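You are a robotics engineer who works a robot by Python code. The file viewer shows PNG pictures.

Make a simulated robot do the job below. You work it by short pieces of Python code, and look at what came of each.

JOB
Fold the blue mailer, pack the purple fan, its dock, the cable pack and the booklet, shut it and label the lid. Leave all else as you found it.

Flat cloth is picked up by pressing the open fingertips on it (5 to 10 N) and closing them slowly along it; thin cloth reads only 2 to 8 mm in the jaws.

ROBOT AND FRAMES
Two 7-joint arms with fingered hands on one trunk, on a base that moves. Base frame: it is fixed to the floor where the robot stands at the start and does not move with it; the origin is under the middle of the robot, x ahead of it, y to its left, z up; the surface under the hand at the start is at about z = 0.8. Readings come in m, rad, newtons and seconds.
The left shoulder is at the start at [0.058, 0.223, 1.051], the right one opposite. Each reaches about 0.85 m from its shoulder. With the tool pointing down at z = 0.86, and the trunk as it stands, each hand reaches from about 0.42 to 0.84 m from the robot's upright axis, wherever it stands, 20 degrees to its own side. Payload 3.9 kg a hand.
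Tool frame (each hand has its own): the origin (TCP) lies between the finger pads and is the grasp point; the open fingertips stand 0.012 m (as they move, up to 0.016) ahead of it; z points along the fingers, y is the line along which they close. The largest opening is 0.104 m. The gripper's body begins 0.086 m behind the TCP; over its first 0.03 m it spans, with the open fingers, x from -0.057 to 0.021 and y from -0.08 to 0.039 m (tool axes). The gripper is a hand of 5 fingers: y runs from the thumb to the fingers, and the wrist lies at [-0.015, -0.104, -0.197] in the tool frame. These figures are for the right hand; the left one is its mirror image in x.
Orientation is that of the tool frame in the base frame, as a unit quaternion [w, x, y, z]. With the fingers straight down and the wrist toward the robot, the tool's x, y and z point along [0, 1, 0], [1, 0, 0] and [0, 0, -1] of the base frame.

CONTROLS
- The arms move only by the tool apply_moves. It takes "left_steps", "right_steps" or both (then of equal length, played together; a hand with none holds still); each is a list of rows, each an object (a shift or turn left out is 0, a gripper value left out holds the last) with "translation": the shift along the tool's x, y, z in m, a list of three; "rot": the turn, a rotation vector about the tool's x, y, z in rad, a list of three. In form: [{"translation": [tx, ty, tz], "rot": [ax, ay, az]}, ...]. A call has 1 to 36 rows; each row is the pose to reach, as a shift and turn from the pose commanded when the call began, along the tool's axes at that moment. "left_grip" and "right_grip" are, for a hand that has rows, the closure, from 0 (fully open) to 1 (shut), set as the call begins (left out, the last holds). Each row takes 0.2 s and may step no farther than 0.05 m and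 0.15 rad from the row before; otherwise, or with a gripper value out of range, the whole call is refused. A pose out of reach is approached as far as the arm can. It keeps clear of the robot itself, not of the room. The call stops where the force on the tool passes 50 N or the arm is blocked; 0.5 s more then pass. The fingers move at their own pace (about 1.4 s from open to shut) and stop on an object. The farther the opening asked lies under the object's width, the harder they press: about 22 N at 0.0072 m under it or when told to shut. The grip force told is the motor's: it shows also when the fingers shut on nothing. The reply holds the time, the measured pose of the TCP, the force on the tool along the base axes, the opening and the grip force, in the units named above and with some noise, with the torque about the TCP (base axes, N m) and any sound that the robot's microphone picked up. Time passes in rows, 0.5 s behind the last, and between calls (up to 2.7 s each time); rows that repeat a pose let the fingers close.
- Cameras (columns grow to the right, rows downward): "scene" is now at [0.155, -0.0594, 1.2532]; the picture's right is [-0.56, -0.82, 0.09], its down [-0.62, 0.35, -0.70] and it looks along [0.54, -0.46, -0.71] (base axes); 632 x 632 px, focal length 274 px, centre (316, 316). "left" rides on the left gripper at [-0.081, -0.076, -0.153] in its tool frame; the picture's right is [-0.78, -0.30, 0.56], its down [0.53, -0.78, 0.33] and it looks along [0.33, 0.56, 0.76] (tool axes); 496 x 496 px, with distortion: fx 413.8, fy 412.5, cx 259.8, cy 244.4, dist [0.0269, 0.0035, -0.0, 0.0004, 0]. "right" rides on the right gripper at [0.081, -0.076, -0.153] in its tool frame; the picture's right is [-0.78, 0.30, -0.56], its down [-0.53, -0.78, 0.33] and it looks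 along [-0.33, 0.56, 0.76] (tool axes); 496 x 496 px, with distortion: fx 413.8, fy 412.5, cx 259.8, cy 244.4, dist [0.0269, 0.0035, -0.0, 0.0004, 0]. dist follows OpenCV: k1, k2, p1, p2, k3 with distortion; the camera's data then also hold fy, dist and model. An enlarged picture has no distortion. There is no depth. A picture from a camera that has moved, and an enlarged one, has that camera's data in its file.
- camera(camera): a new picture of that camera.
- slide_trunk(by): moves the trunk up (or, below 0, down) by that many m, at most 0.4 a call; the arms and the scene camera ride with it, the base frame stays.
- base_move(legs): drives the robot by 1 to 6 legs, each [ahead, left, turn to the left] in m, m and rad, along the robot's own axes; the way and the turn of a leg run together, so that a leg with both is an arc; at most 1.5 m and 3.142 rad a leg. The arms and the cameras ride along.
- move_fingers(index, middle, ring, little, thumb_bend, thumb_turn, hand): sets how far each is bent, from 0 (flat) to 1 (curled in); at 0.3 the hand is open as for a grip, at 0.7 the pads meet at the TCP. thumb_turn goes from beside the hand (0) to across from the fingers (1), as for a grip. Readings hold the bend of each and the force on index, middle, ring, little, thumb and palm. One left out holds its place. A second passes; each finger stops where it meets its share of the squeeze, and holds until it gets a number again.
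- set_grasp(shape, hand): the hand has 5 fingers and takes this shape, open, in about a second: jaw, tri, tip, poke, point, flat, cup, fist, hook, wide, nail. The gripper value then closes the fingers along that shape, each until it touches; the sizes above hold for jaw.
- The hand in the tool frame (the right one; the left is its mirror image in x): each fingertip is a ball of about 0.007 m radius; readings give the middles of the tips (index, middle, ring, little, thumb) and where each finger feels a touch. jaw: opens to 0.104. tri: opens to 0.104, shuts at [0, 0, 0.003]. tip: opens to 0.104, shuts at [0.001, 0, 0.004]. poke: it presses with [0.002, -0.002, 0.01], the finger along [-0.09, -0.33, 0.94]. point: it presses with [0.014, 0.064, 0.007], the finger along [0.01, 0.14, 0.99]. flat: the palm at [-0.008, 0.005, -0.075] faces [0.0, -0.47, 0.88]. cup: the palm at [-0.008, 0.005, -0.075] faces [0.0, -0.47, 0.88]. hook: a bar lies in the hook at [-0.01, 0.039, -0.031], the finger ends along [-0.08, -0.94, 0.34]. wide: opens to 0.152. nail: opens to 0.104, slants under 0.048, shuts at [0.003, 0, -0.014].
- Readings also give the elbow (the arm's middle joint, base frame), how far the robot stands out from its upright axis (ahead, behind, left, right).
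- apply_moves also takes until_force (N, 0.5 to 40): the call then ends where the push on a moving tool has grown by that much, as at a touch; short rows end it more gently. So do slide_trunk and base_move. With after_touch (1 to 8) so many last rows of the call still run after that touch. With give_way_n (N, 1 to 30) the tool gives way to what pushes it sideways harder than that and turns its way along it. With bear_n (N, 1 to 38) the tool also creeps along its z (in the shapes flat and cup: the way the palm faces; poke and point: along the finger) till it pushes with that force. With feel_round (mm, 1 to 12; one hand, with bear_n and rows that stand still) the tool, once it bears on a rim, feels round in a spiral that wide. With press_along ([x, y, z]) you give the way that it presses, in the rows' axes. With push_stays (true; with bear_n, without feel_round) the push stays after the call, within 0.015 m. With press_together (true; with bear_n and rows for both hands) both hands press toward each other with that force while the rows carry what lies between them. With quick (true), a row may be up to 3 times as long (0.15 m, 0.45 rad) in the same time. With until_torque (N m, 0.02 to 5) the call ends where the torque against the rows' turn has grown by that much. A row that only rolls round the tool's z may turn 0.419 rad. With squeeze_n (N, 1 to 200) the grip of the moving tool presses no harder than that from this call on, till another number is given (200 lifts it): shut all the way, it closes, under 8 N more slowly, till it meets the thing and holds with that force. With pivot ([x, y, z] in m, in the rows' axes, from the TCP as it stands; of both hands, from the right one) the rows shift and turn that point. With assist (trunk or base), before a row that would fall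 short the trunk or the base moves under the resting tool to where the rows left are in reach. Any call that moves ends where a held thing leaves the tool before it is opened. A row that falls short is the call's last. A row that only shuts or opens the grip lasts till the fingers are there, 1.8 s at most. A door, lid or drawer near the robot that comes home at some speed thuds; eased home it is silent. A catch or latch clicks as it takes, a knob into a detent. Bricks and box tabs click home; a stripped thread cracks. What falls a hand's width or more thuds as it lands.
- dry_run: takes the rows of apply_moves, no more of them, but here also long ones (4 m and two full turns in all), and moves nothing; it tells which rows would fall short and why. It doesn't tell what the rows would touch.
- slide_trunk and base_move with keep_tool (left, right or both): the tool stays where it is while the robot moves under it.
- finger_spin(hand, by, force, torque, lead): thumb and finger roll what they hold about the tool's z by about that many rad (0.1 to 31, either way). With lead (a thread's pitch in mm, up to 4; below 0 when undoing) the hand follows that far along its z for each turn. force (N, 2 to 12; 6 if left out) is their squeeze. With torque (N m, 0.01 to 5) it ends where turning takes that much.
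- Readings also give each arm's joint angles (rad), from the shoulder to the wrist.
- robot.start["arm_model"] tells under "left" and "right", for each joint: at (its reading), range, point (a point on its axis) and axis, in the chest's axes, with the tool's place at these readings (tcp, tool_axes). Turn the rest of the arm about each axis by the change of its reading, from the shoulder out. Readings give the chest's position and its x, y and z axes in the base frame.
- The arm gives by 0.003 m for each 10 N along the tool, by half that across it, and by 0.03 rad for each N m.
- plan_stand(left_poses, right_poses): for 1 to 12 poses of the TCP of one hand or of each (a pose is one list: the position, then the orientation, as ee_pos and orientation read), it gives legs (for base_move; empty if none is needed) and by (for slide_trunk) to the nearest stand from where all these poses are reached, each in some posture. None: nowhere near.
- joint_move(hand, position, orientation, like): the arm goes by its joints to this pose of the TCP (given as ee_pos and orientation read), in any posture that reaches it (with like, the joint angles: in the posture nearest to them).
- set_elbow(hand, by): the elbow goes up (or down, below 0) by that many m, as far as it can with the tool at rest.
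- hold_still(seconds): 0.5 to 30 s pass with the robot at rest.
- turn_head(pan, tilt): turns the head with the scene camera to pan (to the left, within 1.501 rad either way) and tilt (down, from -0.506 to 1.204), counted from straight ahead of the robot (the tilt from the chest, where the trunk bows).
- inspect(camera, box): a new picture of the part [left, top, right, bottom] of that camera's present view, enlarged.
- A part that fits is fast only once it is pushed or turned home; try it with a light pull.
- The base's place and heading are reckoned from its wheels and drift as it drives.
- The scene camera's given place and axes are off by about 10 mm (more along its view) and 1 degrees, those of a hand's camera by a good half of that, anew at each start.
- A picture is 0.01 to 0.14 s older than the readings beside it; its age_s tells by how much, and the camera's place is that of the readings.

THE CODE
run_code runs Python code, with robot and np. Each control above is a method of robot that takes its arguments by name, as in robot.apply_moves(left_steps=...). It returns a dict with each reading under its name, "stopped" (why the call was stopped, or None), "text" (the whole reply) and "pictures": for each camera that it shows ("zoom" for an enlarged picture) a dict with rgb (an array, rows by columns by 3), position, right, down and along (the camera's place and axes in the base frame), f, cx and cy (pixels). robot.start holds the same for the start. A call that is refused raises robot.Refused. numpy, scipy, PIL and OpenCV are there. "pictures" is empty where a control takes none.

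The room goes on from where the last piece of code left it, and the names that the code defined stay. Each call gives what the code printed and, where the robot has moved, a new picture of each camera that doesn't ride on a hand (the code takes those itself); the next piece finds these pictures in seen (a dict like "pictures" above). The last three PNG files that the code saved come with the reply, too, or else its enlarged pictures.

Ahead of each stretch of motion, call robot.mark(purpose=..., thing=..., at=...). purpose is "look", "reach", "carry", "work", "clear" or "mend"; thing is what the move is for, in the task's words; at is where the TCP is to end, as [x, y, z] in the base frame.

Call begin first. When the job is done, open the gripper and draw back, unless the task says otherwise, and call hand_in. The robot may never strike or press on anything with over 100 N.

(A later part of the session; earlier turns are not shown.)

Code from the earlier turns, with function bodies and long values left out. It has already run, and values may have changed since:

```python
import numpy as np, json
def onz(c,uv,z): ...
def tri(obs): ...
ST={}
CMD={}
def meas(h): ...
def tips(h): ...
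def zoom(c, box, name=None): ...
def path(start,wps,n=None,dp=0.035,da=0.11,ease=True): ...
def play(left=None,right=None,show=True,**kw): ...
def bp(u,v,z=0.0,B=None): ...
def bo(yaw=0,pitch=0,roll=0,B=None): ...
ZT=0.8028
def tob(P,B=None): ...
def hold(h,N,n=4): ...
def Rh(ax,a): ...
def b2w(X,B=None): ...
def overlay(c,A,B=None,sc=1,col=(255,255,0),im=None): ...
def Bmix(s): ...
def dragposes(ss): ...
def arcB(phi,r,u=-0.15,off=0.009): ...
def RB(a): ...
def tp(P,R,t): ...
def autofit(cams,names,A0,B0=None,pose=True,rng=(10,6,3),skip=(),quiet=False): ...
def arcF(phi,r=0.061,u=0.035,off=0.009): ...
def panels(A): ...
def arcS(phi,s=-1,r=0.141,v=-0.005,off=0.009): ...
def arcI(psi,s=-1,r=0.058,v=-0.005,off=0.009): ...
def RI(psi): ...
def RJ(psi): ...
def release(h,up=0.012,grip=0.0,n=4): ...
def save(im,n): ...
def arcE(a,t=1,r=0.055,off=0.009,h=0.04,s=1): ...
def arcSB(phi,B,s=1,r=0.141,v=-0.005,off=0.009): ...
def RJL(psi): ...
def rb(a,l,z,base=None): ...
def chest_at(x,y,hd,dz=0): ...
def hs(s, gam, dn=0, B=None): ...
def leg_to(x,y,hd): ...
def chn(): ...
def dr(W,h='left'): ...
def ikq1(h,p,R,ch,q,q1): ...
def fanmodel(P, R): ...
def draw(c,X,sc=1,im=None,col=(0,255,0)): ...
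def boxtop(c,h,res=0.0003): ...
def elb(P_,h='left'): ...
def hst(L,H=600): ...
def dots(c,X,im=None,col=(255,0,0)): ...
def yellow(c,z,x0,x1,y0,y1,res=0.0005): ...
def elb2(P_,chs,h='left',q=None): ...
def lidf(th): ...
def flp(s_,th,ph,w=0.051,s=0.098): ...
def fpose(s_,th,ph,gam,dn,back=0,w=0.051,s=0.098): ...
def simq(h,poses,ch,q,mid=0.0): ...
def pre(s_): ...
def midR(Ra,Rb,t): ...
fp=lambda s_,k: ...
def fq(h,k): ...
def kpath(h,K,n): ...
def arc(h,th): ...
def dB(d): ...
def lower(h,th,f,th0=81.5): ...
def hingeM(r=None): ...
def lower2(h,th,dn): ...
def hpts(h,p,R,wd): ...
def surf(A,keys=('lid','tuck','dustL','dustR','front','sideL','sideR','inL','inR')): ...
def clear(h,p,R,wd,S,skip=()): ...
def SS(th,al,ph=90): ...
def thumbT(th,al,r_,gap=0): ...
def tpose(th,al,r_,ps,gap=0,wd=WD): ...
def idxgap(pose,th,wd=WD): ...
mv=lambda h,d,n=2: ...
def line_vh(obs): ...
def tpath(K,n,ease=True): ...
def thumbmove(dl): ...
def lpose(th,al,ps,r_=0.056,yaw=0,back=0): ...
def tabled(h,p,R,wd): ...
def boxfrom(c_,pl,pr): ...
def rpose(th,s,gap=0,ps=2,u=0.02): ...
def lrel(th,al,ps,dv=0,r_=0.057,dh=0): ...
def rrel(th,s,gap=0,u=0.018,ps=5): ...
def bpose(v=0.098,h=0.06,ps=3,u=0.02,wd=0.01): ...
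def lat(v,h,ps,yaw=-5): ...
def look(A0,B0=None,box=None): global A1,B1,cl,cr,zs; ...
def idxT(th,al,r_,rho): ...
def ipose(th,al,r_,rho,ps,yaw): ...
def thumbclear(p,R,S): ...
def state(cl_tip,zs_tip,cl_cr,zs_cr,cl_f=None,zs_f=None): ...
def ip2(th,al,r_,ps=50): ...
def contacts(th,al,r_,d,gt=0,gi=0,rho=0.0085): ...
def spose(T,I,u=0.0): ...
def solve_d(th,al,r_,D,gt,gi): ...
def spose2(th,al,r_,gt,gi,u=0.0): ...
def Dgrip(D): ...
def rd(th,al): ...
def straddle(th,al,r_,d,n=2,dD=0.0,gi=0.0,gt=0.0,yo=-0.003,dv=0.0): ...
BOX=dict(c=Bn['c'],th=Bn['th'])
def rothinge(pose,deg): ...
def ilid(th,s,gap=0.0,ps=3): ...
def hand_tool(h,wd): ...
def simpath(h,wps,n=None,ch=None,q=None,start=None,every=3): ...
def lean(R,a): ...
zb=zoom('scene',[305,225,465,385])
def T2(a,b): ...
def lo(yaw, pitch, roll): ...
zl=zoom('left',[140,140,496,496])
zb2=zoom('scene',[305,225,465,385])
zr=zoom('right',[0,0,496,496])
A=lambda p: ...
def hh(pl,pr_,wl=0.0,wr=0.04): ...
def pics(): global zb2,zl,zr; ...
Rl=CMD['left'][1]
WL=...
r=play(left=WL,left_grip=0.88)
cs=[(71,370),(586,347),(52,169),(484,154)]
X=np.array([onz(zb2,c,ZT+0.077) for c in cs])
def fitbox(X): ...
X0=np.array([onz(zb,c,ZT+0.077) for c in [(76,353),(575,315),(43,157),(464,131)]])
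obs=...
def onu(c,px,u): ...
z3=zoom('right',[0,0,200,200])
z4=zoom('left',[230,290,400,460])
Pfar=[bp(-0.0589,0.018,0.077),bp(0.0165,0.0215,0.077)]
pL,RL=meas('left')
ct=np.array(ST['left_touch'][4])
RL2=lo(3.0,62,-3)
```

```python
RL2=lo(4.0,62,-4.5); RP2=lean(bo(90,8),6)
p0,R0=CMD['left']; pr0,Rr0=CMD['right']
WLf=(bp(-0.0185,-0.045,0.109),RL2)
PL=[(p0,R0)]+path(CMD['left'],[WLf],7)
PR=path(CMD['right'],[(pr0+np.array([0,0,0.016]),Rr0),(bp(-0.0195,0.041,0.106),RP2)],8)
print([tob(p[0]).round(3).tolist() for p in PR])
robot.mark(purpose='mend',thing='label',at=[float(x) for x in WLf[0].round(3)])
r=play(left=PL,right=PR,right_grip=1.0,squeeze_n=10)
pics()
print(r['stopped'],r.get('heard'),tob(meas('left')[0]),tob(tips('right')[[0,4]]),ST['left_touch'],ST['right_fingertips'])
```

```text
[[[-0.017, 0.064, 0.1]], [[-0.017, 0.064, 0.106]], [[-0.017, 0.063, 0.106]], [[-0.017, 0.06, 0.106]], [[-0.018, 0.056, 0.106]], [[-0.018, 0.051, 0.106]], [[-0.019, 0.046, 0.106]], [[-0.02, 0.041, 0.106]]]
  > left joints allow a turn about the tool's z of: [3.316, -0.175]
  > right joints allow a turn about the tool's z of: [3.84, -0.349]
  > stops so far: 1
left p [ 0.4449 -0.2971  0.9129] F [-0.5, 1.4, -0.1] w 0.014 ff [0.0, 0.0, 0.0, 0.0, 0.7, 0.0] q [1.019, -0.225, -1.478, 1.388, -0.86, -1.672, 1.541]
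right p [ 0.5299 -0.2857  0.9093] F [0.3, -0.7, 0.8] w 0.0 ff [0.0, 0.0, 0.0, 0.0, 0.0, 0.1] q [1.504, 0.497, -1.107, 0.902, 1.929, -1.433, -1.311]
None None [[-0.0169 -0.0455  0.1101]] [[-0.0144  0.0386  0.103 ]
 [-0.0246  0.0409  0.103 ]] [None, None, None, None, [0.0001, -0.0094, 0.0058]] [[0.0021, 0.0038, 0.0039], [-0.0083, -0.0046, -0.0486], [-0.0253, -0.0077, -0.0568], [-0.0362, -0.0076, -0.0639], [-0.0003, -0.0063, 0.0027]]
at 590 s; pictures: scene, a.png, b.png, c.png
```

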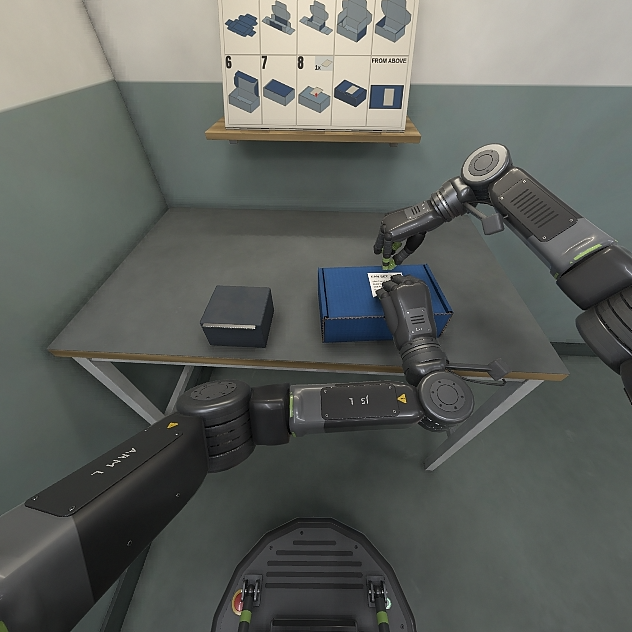

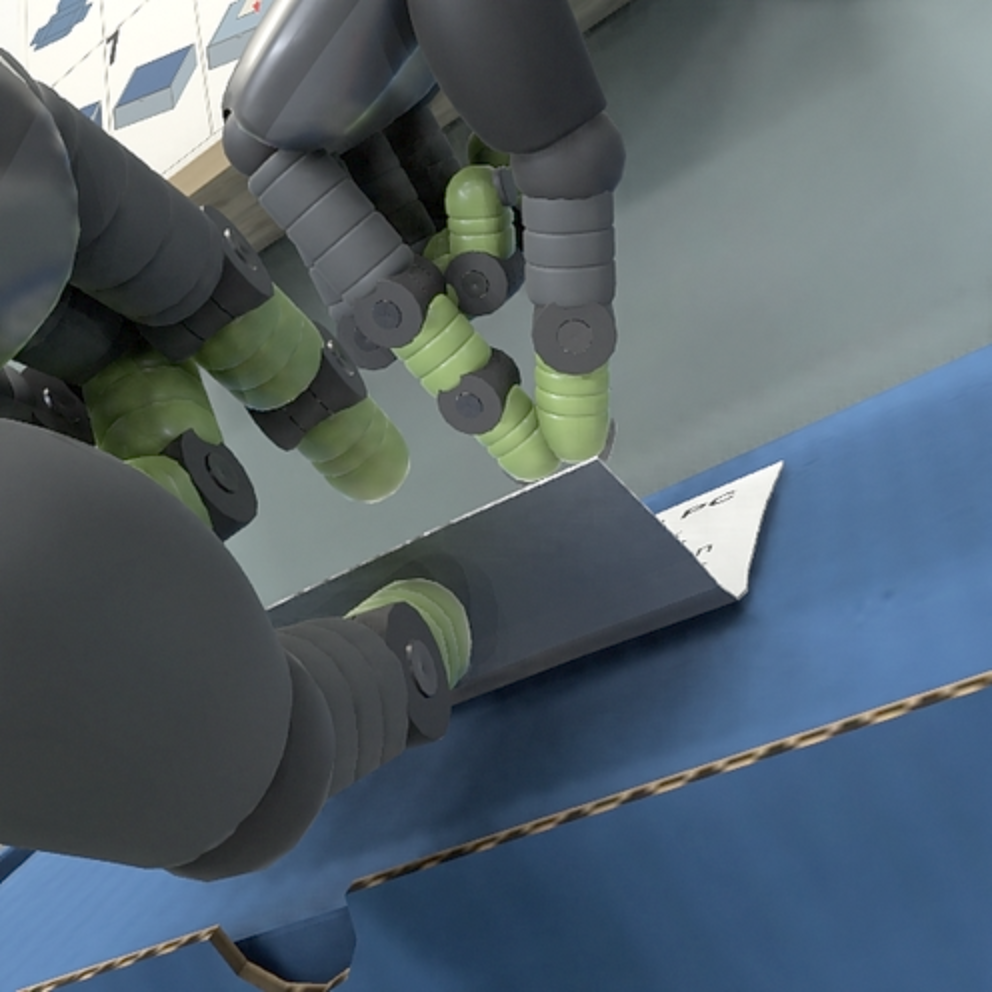

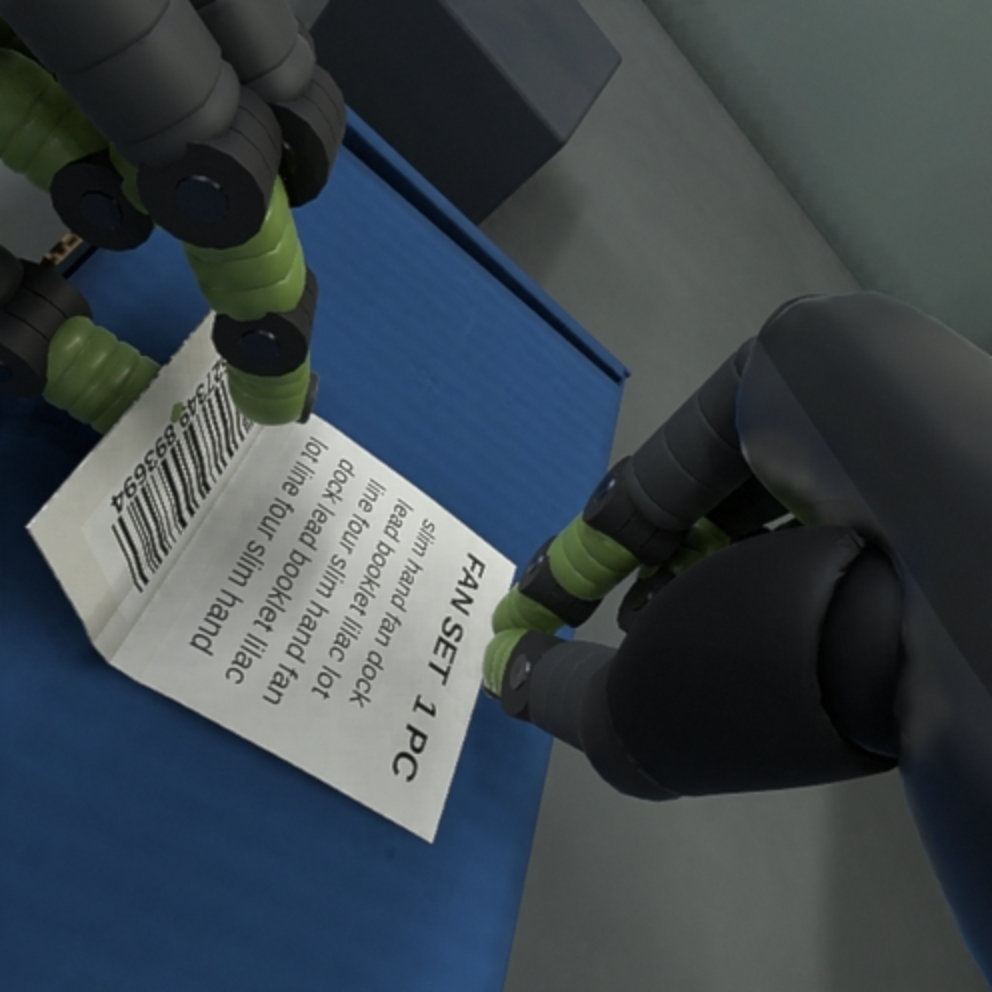

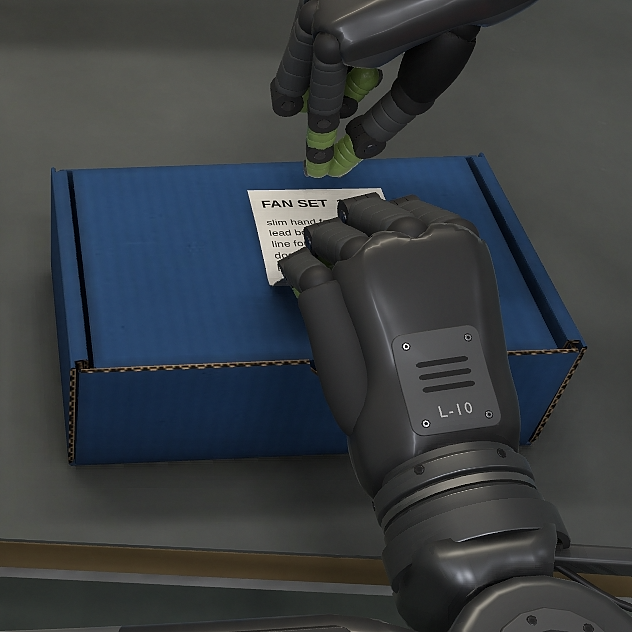

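```python
obs={'farR l':[(zl,A((784,461))/2),(zr,A((433,843))/2)],
'hingeR':[(zl,A((740,600))/2),(zr,A((103,655))/2)],
'nearR':[(zl,A((598,457))/2),(zr,A((26,524))/2)],
'farL':[(zb2,A((247,190))),(zr,A((515,568))/2)],
'farR s':[(zb2,A((381,188))),(zr,A((433,843))/2)],
'box backL':[(zb2,A((52,169))),(zr,A((629,375))/2)]}
for k,o in obs.items():
    Xk,e=tri(o); print(k,tob(Xk).round(4),np.round(e,4))
for px in [(247,190),(381,188),(268,284),(52,169),(484,154),(71,370),(586,347)]: print(px,tob(onz(zb2,px,ZT+0.0775)).round(4))
for px in [(515,568),(433,843),(110,664),(315,412),(625,385),(555,745),(503,990)]: print('r',px,tob(onz(zr,A(px)/2,ZT+0.0775)).round(4))
```

```text
farR l [[-0.0572  0.0517  0.0751]] [0.0018 0.0018]
hingeR [[-0.0552 -0.0275  0.0749]] [0.0024 0.0024]
nearR [[-0.0547 -0.0508  0.1056]] [0.0019 0.0019]
farL [[0.0187 0.0512 0.0773]] [0.0008 0.0008]
farR s [[-0.0571  0.0487  0.0777]] [0.0013 0.0013]
box backL [[0.1275 0.0782 0.0762]] [0.001 0.001]
(247, 190) [[0.0187 0.0497 0.0775]]
(381, 188) [[-0.0573  0.0472  0.0775]]
(268, 284) [[ 0.0218 -0.0267  0.0775]]
(52, 169) [[0.1275 0.0749 0.0775]]
(484, 154) [[-0.1258  0.0747  0.0775]]
(71, 370) [[ 0.1279 -0.0802  0.0775]]
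(586, 347) [[-0.1251 -0.0794  0.0775]]
r (515, 568) [[0.0193 0.052  0.0775]]
r (433, 843) [[-0.0562  0.0502  0.0775]]
r (110, 664) [[-0.0545 -0.0263  0.0775]]
r (315, 412) [[ 0.0217 -0.0161  0.0775]]
r (625, 385) [[0.1203 0.0774 0.0775]]
r (555, 745) [[-0.0204  0.0781  0.0775]]
r (503, 990) [[-0.0765  0.0772  0.0775]]
at 590 s; pictures: none, as the robot has not moved
```

```python
WLf=(bp(-0.0212,-0.0405,0.109),RL2)
PL=path(CMD['left'],[WLf],2); PL=PL+[PL[-1]]*6
PR=[(bp(-0.0195,0.0405,h_),RP2) for h_ in (0.104,0.101,0.098,0.094,0.090,0.086,0.082,0.076)]
robot.mark(purpose='work',thing='label',at=[float(x) for x in bp(-0.0195,0.04,0.085).round(3)])
r=play(left=PL,right=PR,until_force=8)
pics()
print(r['stopped'],r.get('heard'),tob(meas('left')[0]),tob(meas('right')[0]),tob(CMD['right'][0]),tob(tips('right')[[0,4]]),ST['left_touch'],ST['right_touch'])
```

```text
STOPPED: stopped in row 7 (right hand): the force on the tool changed by as much as was asked; the commanded pose now lies on the row's line, as far along as the tool got
  > left joints allow a turn about the tool's z of: [3.142, -0.175]
  > right joints allow a turn about the tool's z of: [3.84, -0.349]
  > stops so far: 1
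  > stopped in row 7 (right hand): the force on the tool changed by as much as was asked; the commanded pose now lies on the row's line, as far along as the tool got
left p [ 0.4501 -0.3008  0.9131] F [0.2, 0.6, 0.4] w 0.0115 ff [0.0, 0.1, 0.0, 0.0, 0.0, 0.0] q [1.025, -0.236, -1.471, 1.361, -0.857, -1.656, 1.55]
right p [ 0.5315 -0.2858  0.8933] F [-0.5, 0.1, 1.3] w 0.0 ff [0.0, 0.0, 0.0, 0.0, 0.0, 0.1] q [1.477, 0.494, -1.101, 0.897, 1.915, -1.419, -1.33]
stopped in row 7 (right hand): the force on the tool changed by as much as was asked; the commanded pose now lies on the row's line, as far along as the tool got None [[-0.0213 -0.0409  0.1103]] [[-0.0191  0.0418  0.0905]] [[-0.0191  0.0418  0.0905]] [[-0.0141  0.0399  0.0862]
 [-0.0228  0.0437  0.0871]] [None, None, None, None, [0.0001, -0.0094, 0.0058]] [[0.0027, 0.025, 0.0124], None, None, None, [0.0046, -0.0291, 0.0121]]
at 593 s; pictures: scene, a.png, b.png, c.png
```

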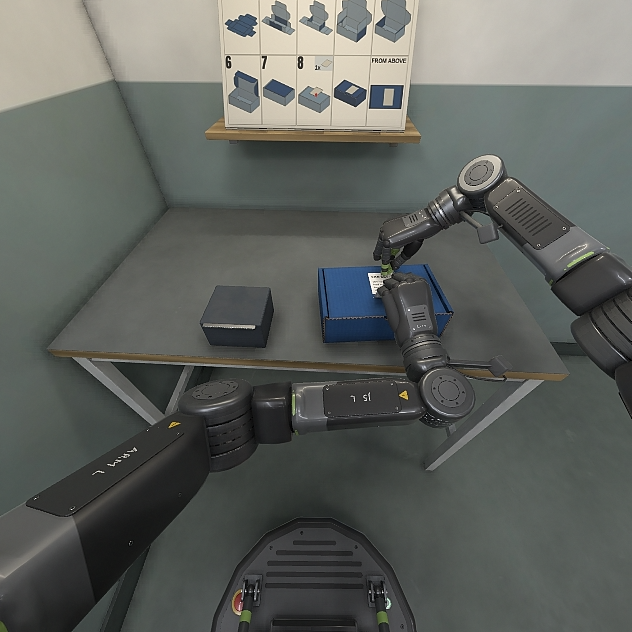

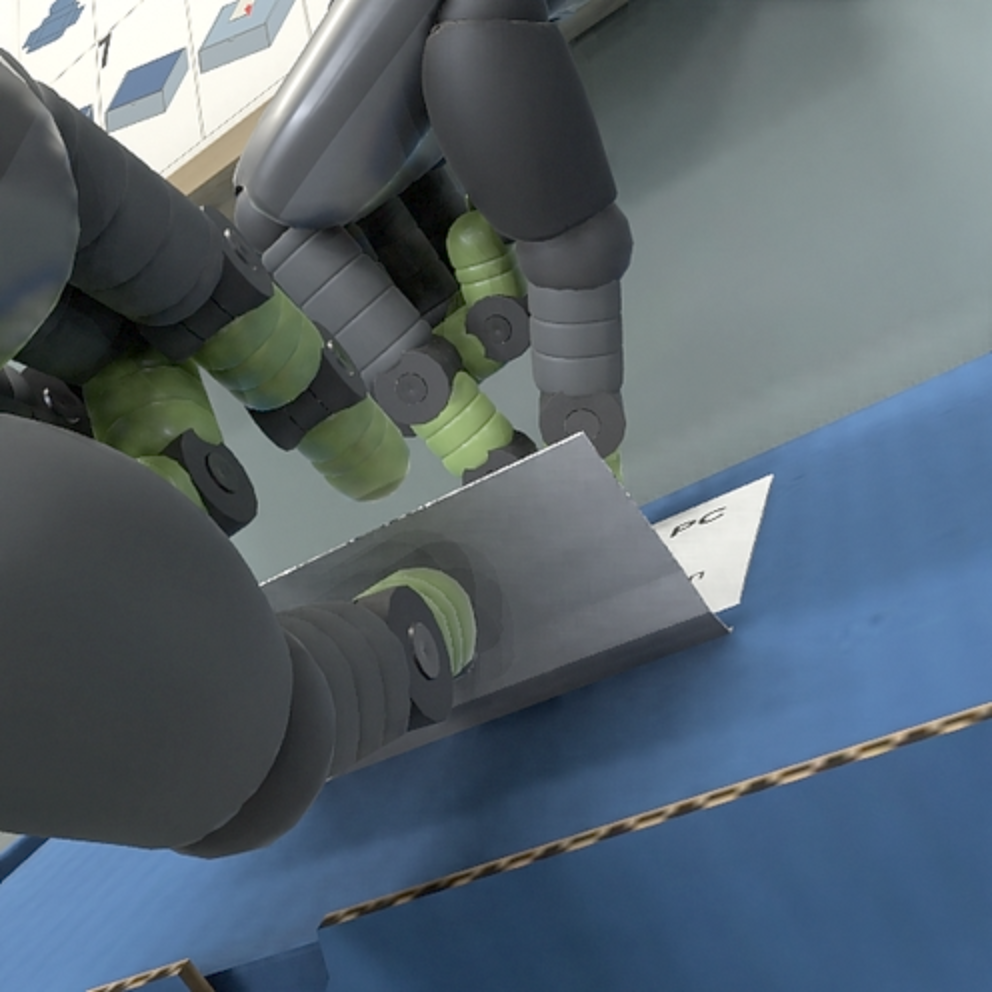

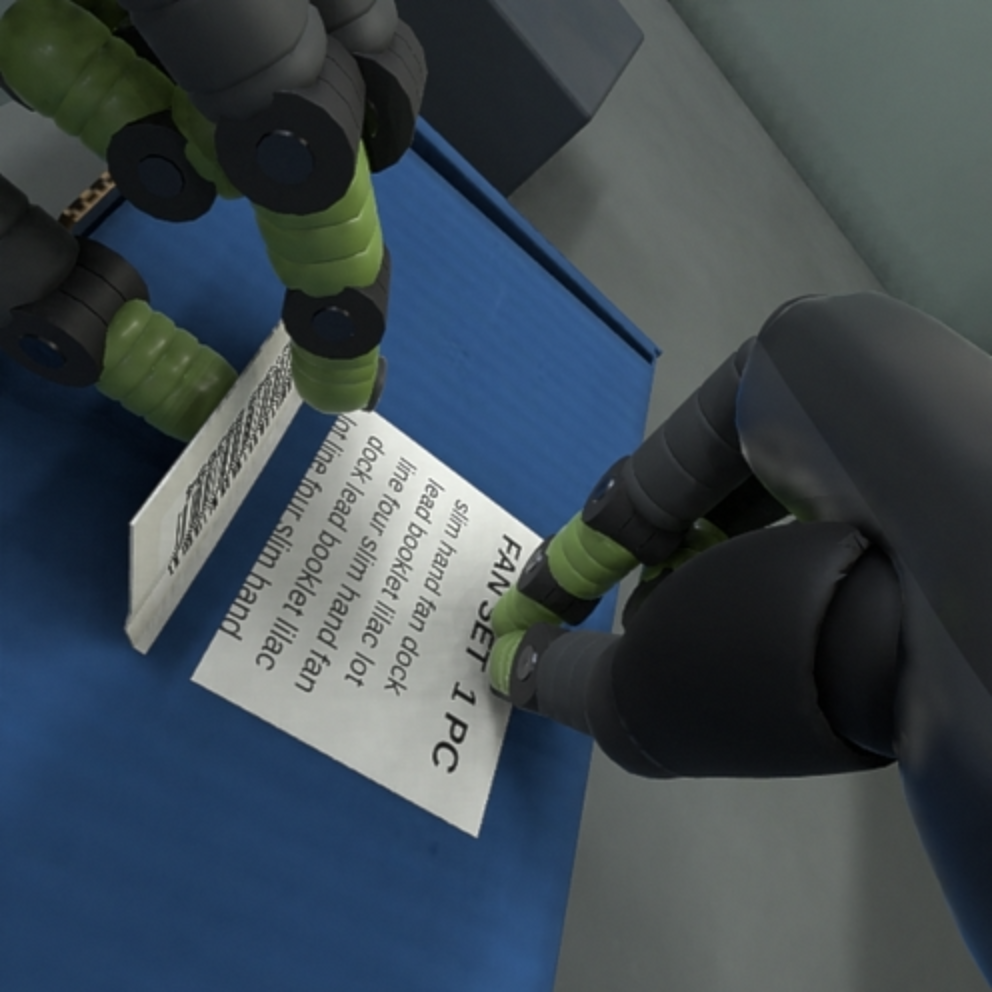

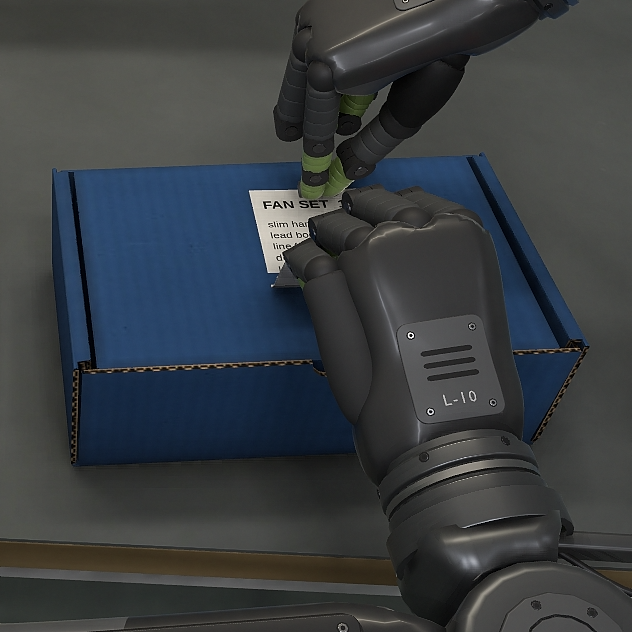

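```python
PR=[(bp(-0.0193,v_,h_),RP2) for v_,h_ in [(0.041,0.096),(0.033,0.099),(0.018,0.100),(0.003,0.099),(-0.005,0.095),(-0.007,0.091)]]
PL=path(CMD['left'],[(bp(-0.020,-0.0455,0.109),RL2)],6)
robot.mark(purpose='work',thing='label',at=[float(x) for x in bp(-0.0193,-0.007,0.087).round(3)])
r=play(left=PL,right=PR)
pa=(RP2.T@np.array([0,0,-1.0])).round(4).tolist()
r=play(right=[CMD['right']]*4,bear_n=8,press_along=pa,push_stays=True)
pics()
print(r['stopped'],r.get('heard'),tob(meas('left')[0]),tob(meas('right')[0]),tob(CMD['right'][0]),tob(tips('right')[[0,4]]),r.get('left_touch'),r.get('right_touch'))
```

```text
> left joints allow a turn about the tool's z of: [3.316, -0.175]
  > right joints allow a turn about the tool's z of: [4.014, -1.745]
  > stops so far: 1
left p [ 0.4468 -0.2984  0.9127] F [-0.1, -0.6, 0.3] w 0.0115 ff [0.0, 0.1, 0.0, 0.1, 0.1, 0.0] q [1.016, -0.229, -1.477, 1.381, -0.864, -1.667, 1.545]
right p [ 0.4824 -0.2937  0.8939] F [-1.2, -1.4, 0.1] w 0.0 ff [0.0, 0.0, 0.0, 0.1, 0.1, 0.0] q [1.388, 0.66, -1.066, 1.239, 1.913, -1.354, -1.18]
  > right joints allow a turn about the tool's z of: [4.014, -1.745]
  > stops so far: 1
left p [ 0.4465 -0.2973  0.9112] F [-0.1, 0.2, -0.2] w 0.0116 ff [0.0, 0.1, 0.0, 0.0, 0.0, 0.0] q [1.016, -0.227, -1.475, 1.379, -0.862, -1.665, 1.545]
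right p [ 0.4792 -0.293   0.8896] F [-0.8, 0.8, 5.8] w 0.0 ff [0.0, 0.0, 0.1, 0.1, 0.1, 0.0] q [1.377, 0.658, -1.065, 1.234, 1.911, -1.349, -1.189]
None None [[-0.0173 -0.0439  0.1084]] [[-0.0181 -0.0109  0.0868]] [[-0.0181 -0.0109  0.0868]] [[-0.019  -0.0144  0.0839]
 [-0.0166 -0.0032  0.0866]] None None
at 596 s; pictures: scene, a.png, b.png, c.png
```

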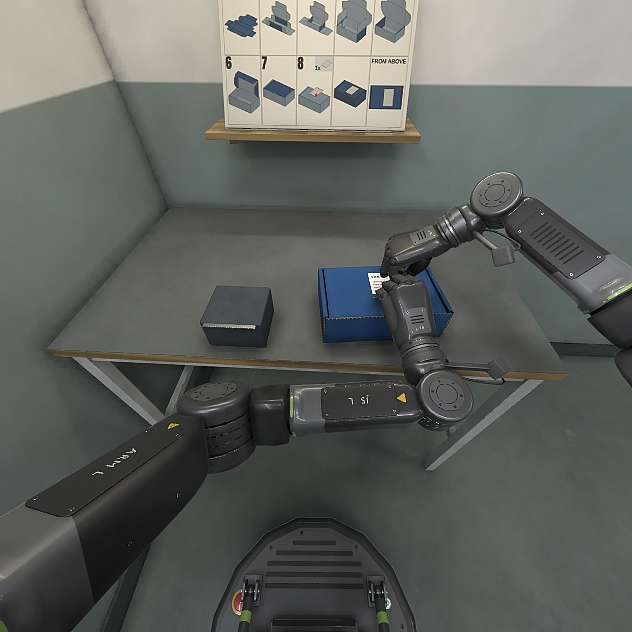

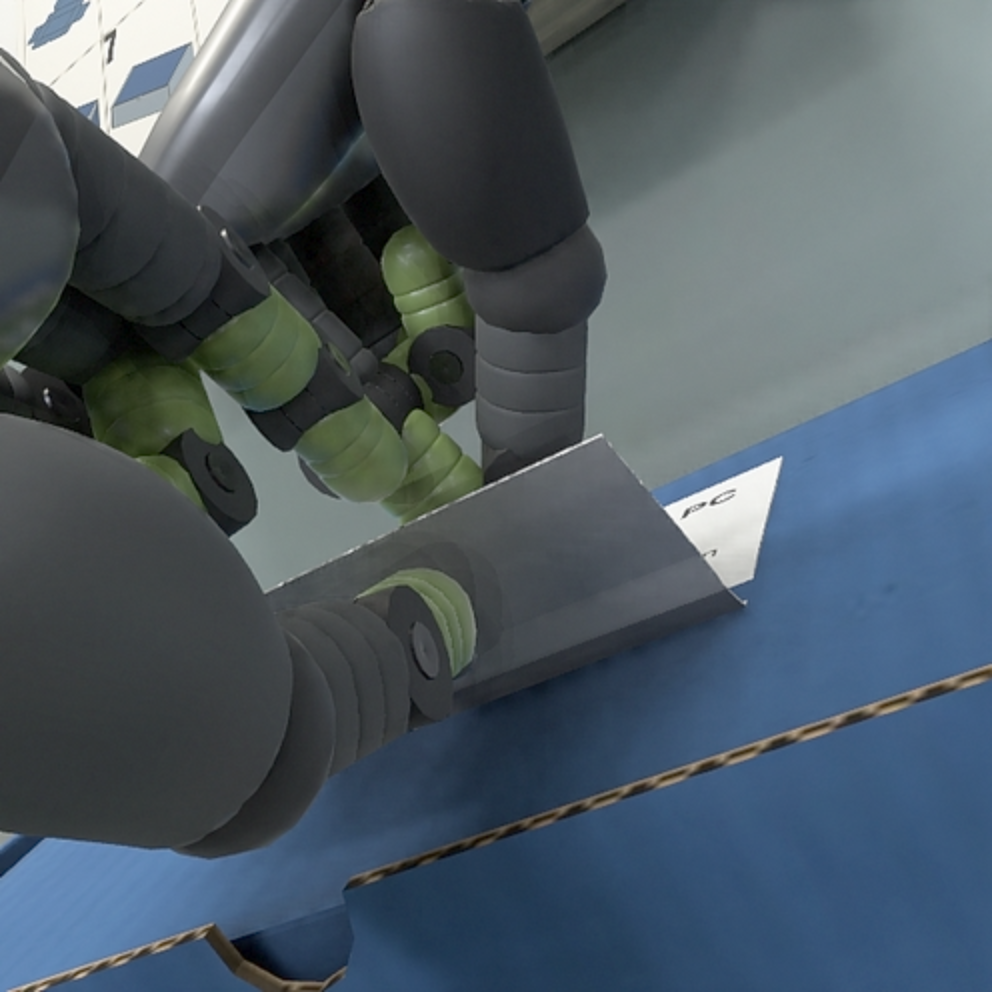

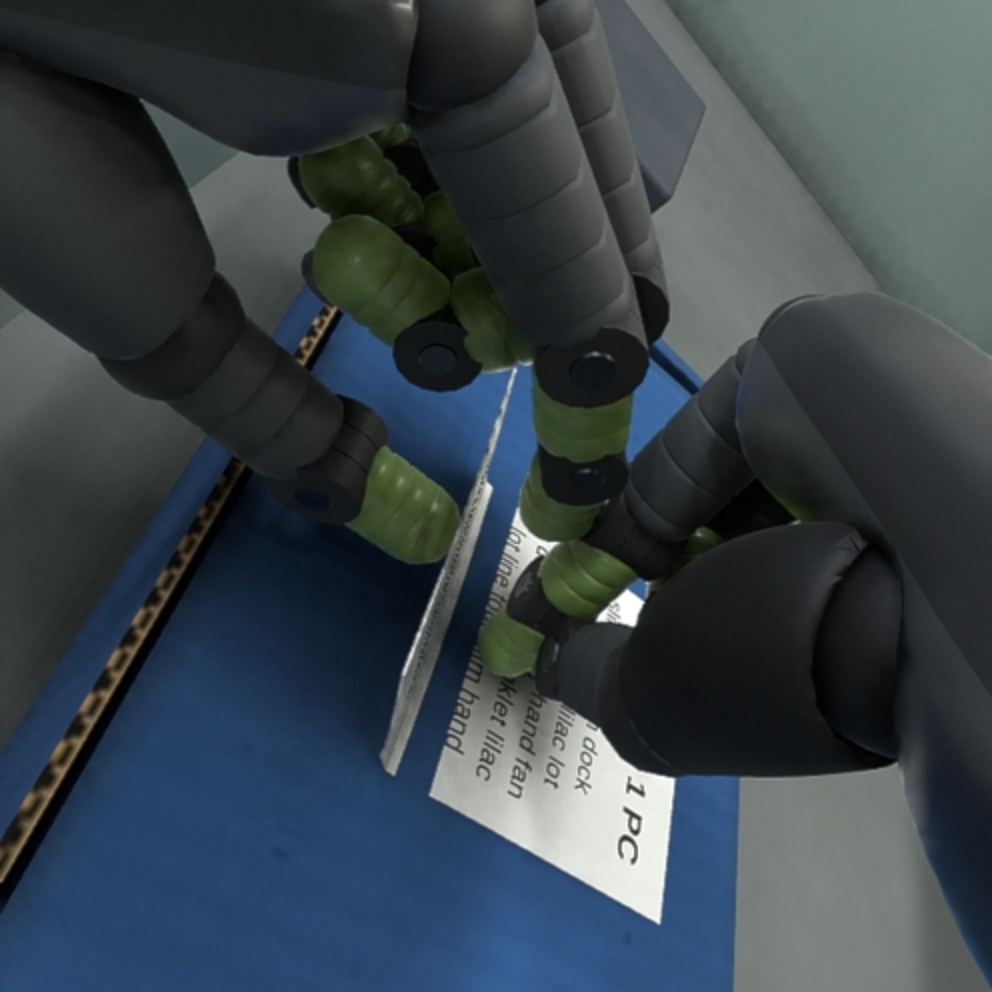

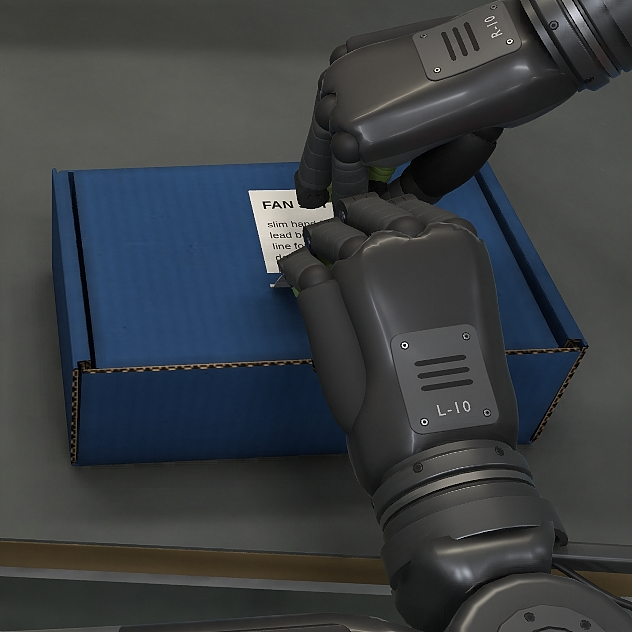

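```python
WL=[(bp(-0.019,-0.065,0.109),RL2),(bp(-0.017,-0.088,0.111),RL2)]
robot.mark(purpose='clear',thing='label',at=[float(x) for x in WL[-1][0].round(3)])
r=play(left=path(CMD['left'],WL,6),until_force=6)
pics()
print(r['stopped'],r.get('heard'),tob(meas('left')[0]),tob(meas('right')[0]),tob(tips('right')[[0,4]]),r.get('left_touch'),r.get('right_touch'),r.get('right_still pressing with'))
```

```text
> left joints allow a turn about the tool's z of: [3.316, -0.175]
  > stops so far: 1
left p [ 0.4039 -0.3034  0.9136] F [1.0, 0.2, 0.1] w 0.0116 ff [0.0, 0.0, 0.0, 0.1, 0.1, 0.0] q [0.969, -0.229, -1.511, 1.489, -0.915, -1.758, 1.48]
right p [ 0.4803 -0.2933  0.8889] F [-1.0, -0.2, 8.5] w 0.0 ff [0.0, 0.0, 0.1, 0.0, 15.8, 0.1] q [1.375, 0.66, -1.063, 1.237, 1.911, -1.347, -1.19]
None None [[-0.0168 -0.0869  0.1108]] [[-0.0186 -0.0099  0.0861]] [[-0.0186 -0.0127  0.0829]
 [-0.0171 -0.0022  0.0859]] None [None, None, None, None, [-0.0032, -0.0011, 0.0043]] 8
at 599 s; pictures: scene, a.png, b.png, c.png
```

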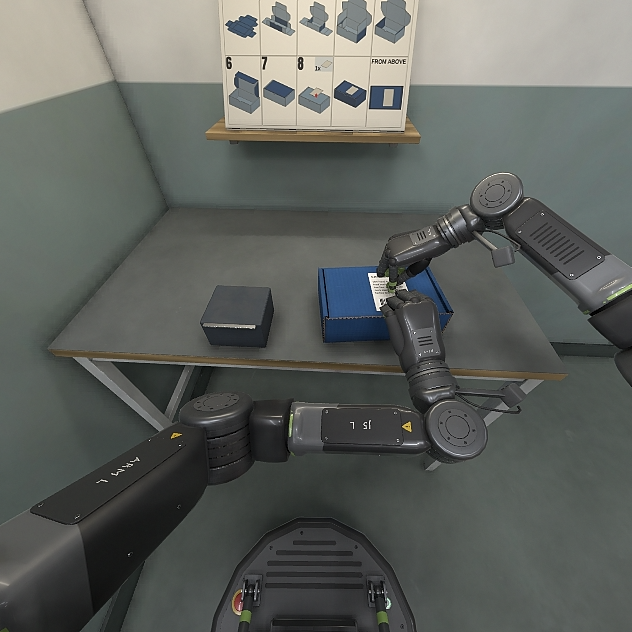

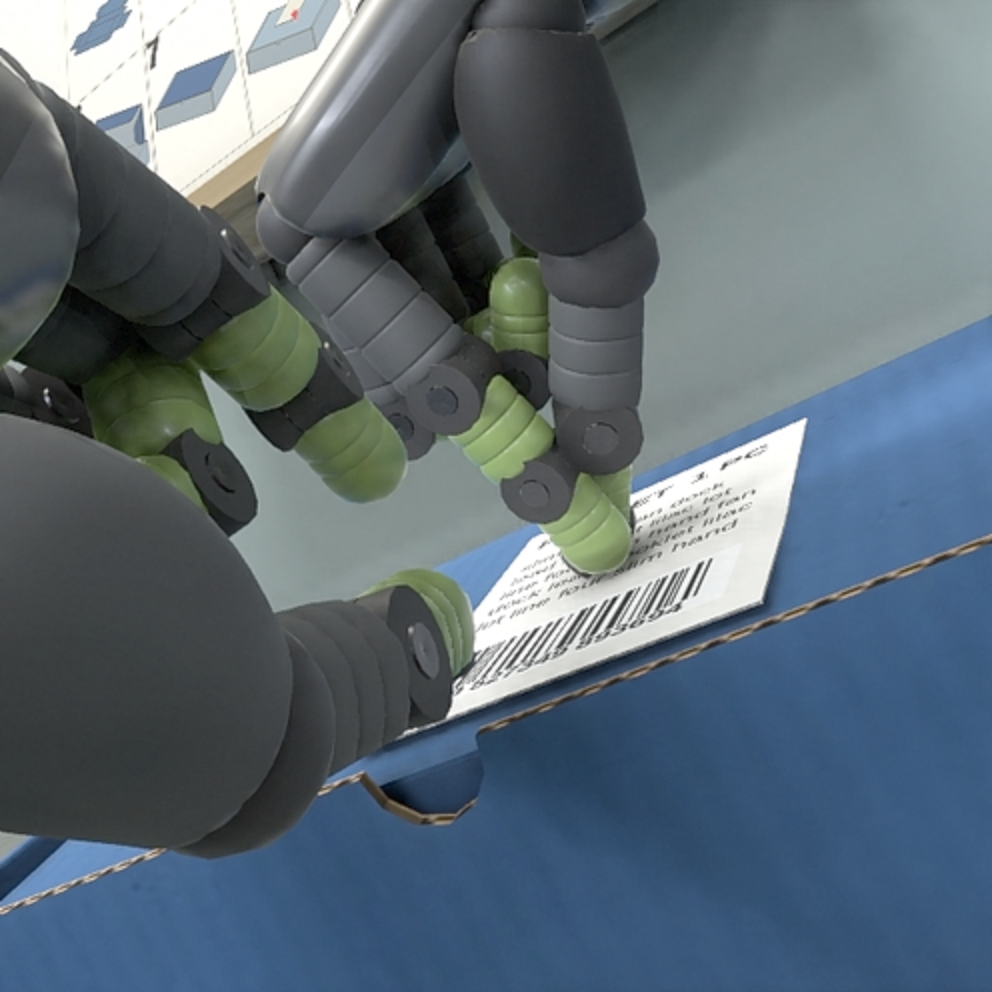

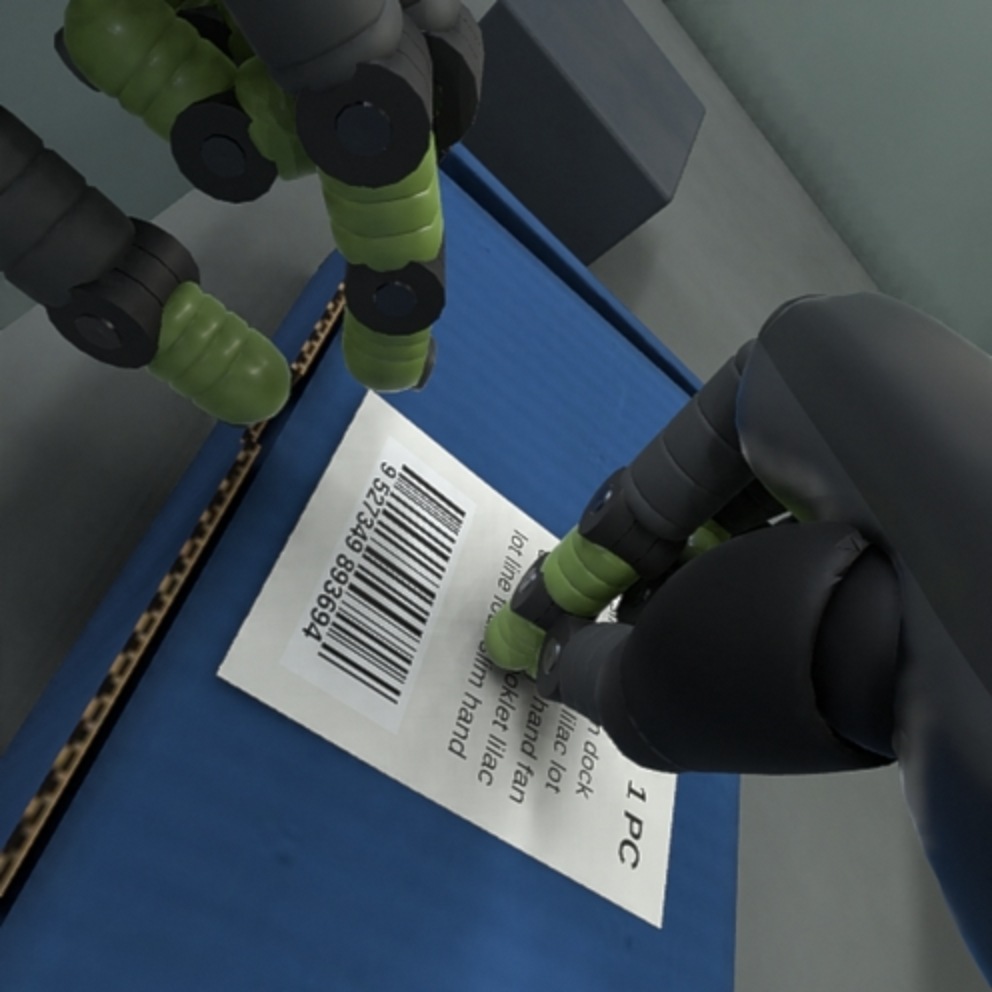

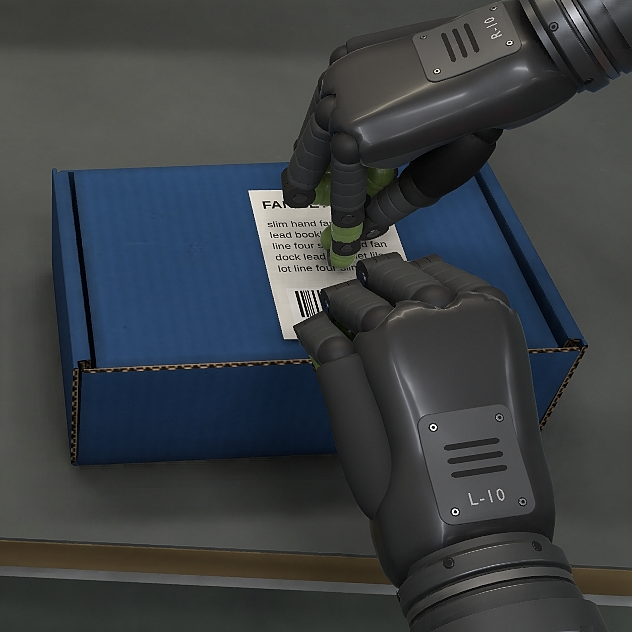

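```python
RL3=lo(2,55,0)
WL=[(bp(0.03,-0.087,0.108),lo(3,59,-2)),(bp(0.074,-0.082,0.092),lo(2,56,0)),(bp(0.082,-0.080,0.064),RL3)]
PL=path(CMD['left'],WL,9)
for p_ in PL[::2]+[PL[-1]]:
    Pb,rad=hpts('left',p_[0],p_[1],0.05)
    print(np.round(Pb[0],3),np.round(Pb[4],3),'low',round((Pb[:,2]-rad).min(),3),hh(p_,CMD['right'],0.05,0.0))
print(dr(WL,'left'))
# stroke of the right index tip
tipoff=tob(tips('right')[0])[0]-tob(meas('right')[0])[0]; print(tipoff)
loop=[(-0.0186,-0.050),(0.005,-0.052),(0.004,0.037),(-0.043,0.037),(-0.042,-0.052)]
print([hh(WL[-1],(bp(u,v,0.086),RP2),0.05,0.0) for u,v in loop])
print(dr([(bp(u,v+0.002,0.086),RP2) for u,v in loop],'right'))
```

```text
[-0.003 -0.07   0.138] [-0.009 -0.101  0.081] low 0.063 (np.float64(0.033), 0, 2)
[ 0.024 -0.069  0.135] [ 0.02  -0.101  0.08 ] low 0.068 (np.float64(0.029), 0, 2)
[ 0.055 -0.065  0.128] [ 0.053 -0.099  0.074] low 0.065 (np.float64(0.041), 0, 2)
[ 0.077 -0.061  0.114] [ 0.076 -0.097  0.06 ] low 0.051 (np.float64(0.058), 0, 2)
[ 0.083 -0.059  0.089] [ 0.081 -0.096  0.036] low 0.027 (np.float64(0.068), 1, 2)
[ 0.083 -0.059  0.089] [ 0.081 -0.096  0.036] low 0.027 (np.float64(0.068), 1, 2)
every row is in reach
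[-0.     -0.0028 -0.0032]
[(np.float64(0.047), 2, 2), (np.float64(0.026), 2, 2), (np.float64(0.088), 0, 2), (np.float64(0.115), 0, 2), (np.float64(0.069), 2, 2)]
every row is in reach
at 599 s; pictures: scene
```

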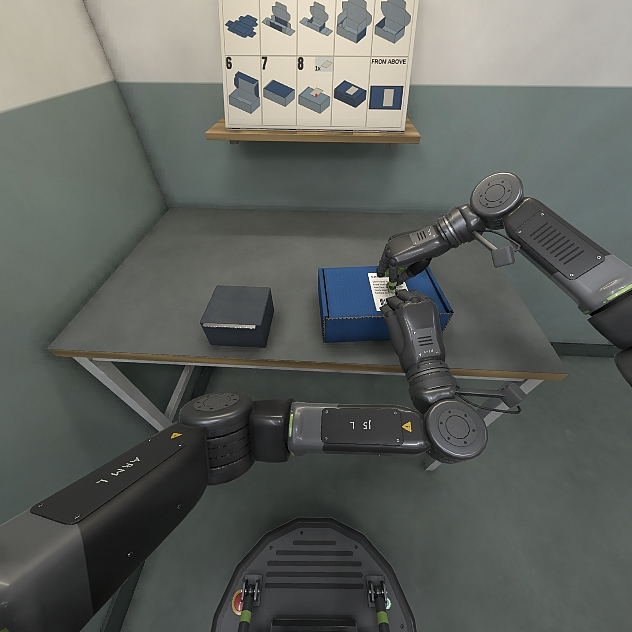

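```python
robot.mark(purpose='reach',thing='blue mailer',at=[float(x) for x in WL[-1][0].round(3)])
r=play(left=PL,left_grip=0.54)
print(tob(tips('left')[[0,4]]))
if r['stopped'] is None:
    pa=(RL3.T@np.array([0,0,-1.0])).round(4).tolist()
    robot.mark(purpose='work',thing='blue mailer',at=[float(x) for x in bp(0.082,-0.080,0.058).round(3)])
    r=play(left=[CMD['left']]*3,bear_n=7,press_along=pa,push_stays=True)
pics()
print(r['stopped'],r.get('heard'),tob(meas('left')[0]),tob(tips('left')[[0,4]]),tob(tips('right')[[0,4]]),r.get('left_touch'),r.get('right_touch'),r.get('right_still pressing with'),r.get('left_still pressing with'))
```

```text
> left joints allow a turn about the tool's z of: [3.84, -0.873]
  > stops so far: 1
left p [ 0.3962 -0.2036  0.8667] F [0.0, -0.4, 0.7] w 0.048 ff [0.0, 0.0, 0.0, 0.0, 0.0, 0.1] q [0.922, 0.096, -1.504, 1.813, -0.813, -1.717, 1.415]
right p [ 0.4803 -0.2932  0.8889] F [-1.3, 0.8, 7.7] w 0.0 ff [0.1, 0.0, 0.0, 0.1, 15.4, 0.0] q [1.374, 0.66, -1.063, 1.236, 1.913, -1.347, -1.192]
[[ 0.0827 -0.0585  0.0875]
 [ 0.0824 -0.0947  0.0358]]
  > left joints allow a turn about the tool's z of: [3.665, -0.873]
  > stops so far: 1
left p [ 0.3958 -0.2042  0.8591] F [0.0, 0.7, 0.9] w 0.0487 ff [1.1, 0.0, 0.0, 0.1, 0.0, 0.0] q [0.908, 0.096, -1.511, 1.794, -0.826, -1.709, 1.435]
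right p [ 0.4803 -0.2932  0.8889] F [-0.5, 1.2, 7.6] w 0.0 ff [0.0, 0.0, 0.0, 0.0, 0.0, 0.0] q [1.374, 0.66, -1.063, 1.234, 1.913, -1.347, -1.192]
None None [[ 0.0825 -0.0796  0.0563]] [[ 0.0827 -0.0588  0.0808]
 [ 0.0819 -0.0952  0.0282]] [[-0.0185 -0.0127  0.0829]
 [-0.017  -0.0022  0.0859]] [[-0.0003, 0.027, 0.0078], None, None, None, None] None 8 7
at 602 s; pictures: scene, a.png, b.png, c.png
```

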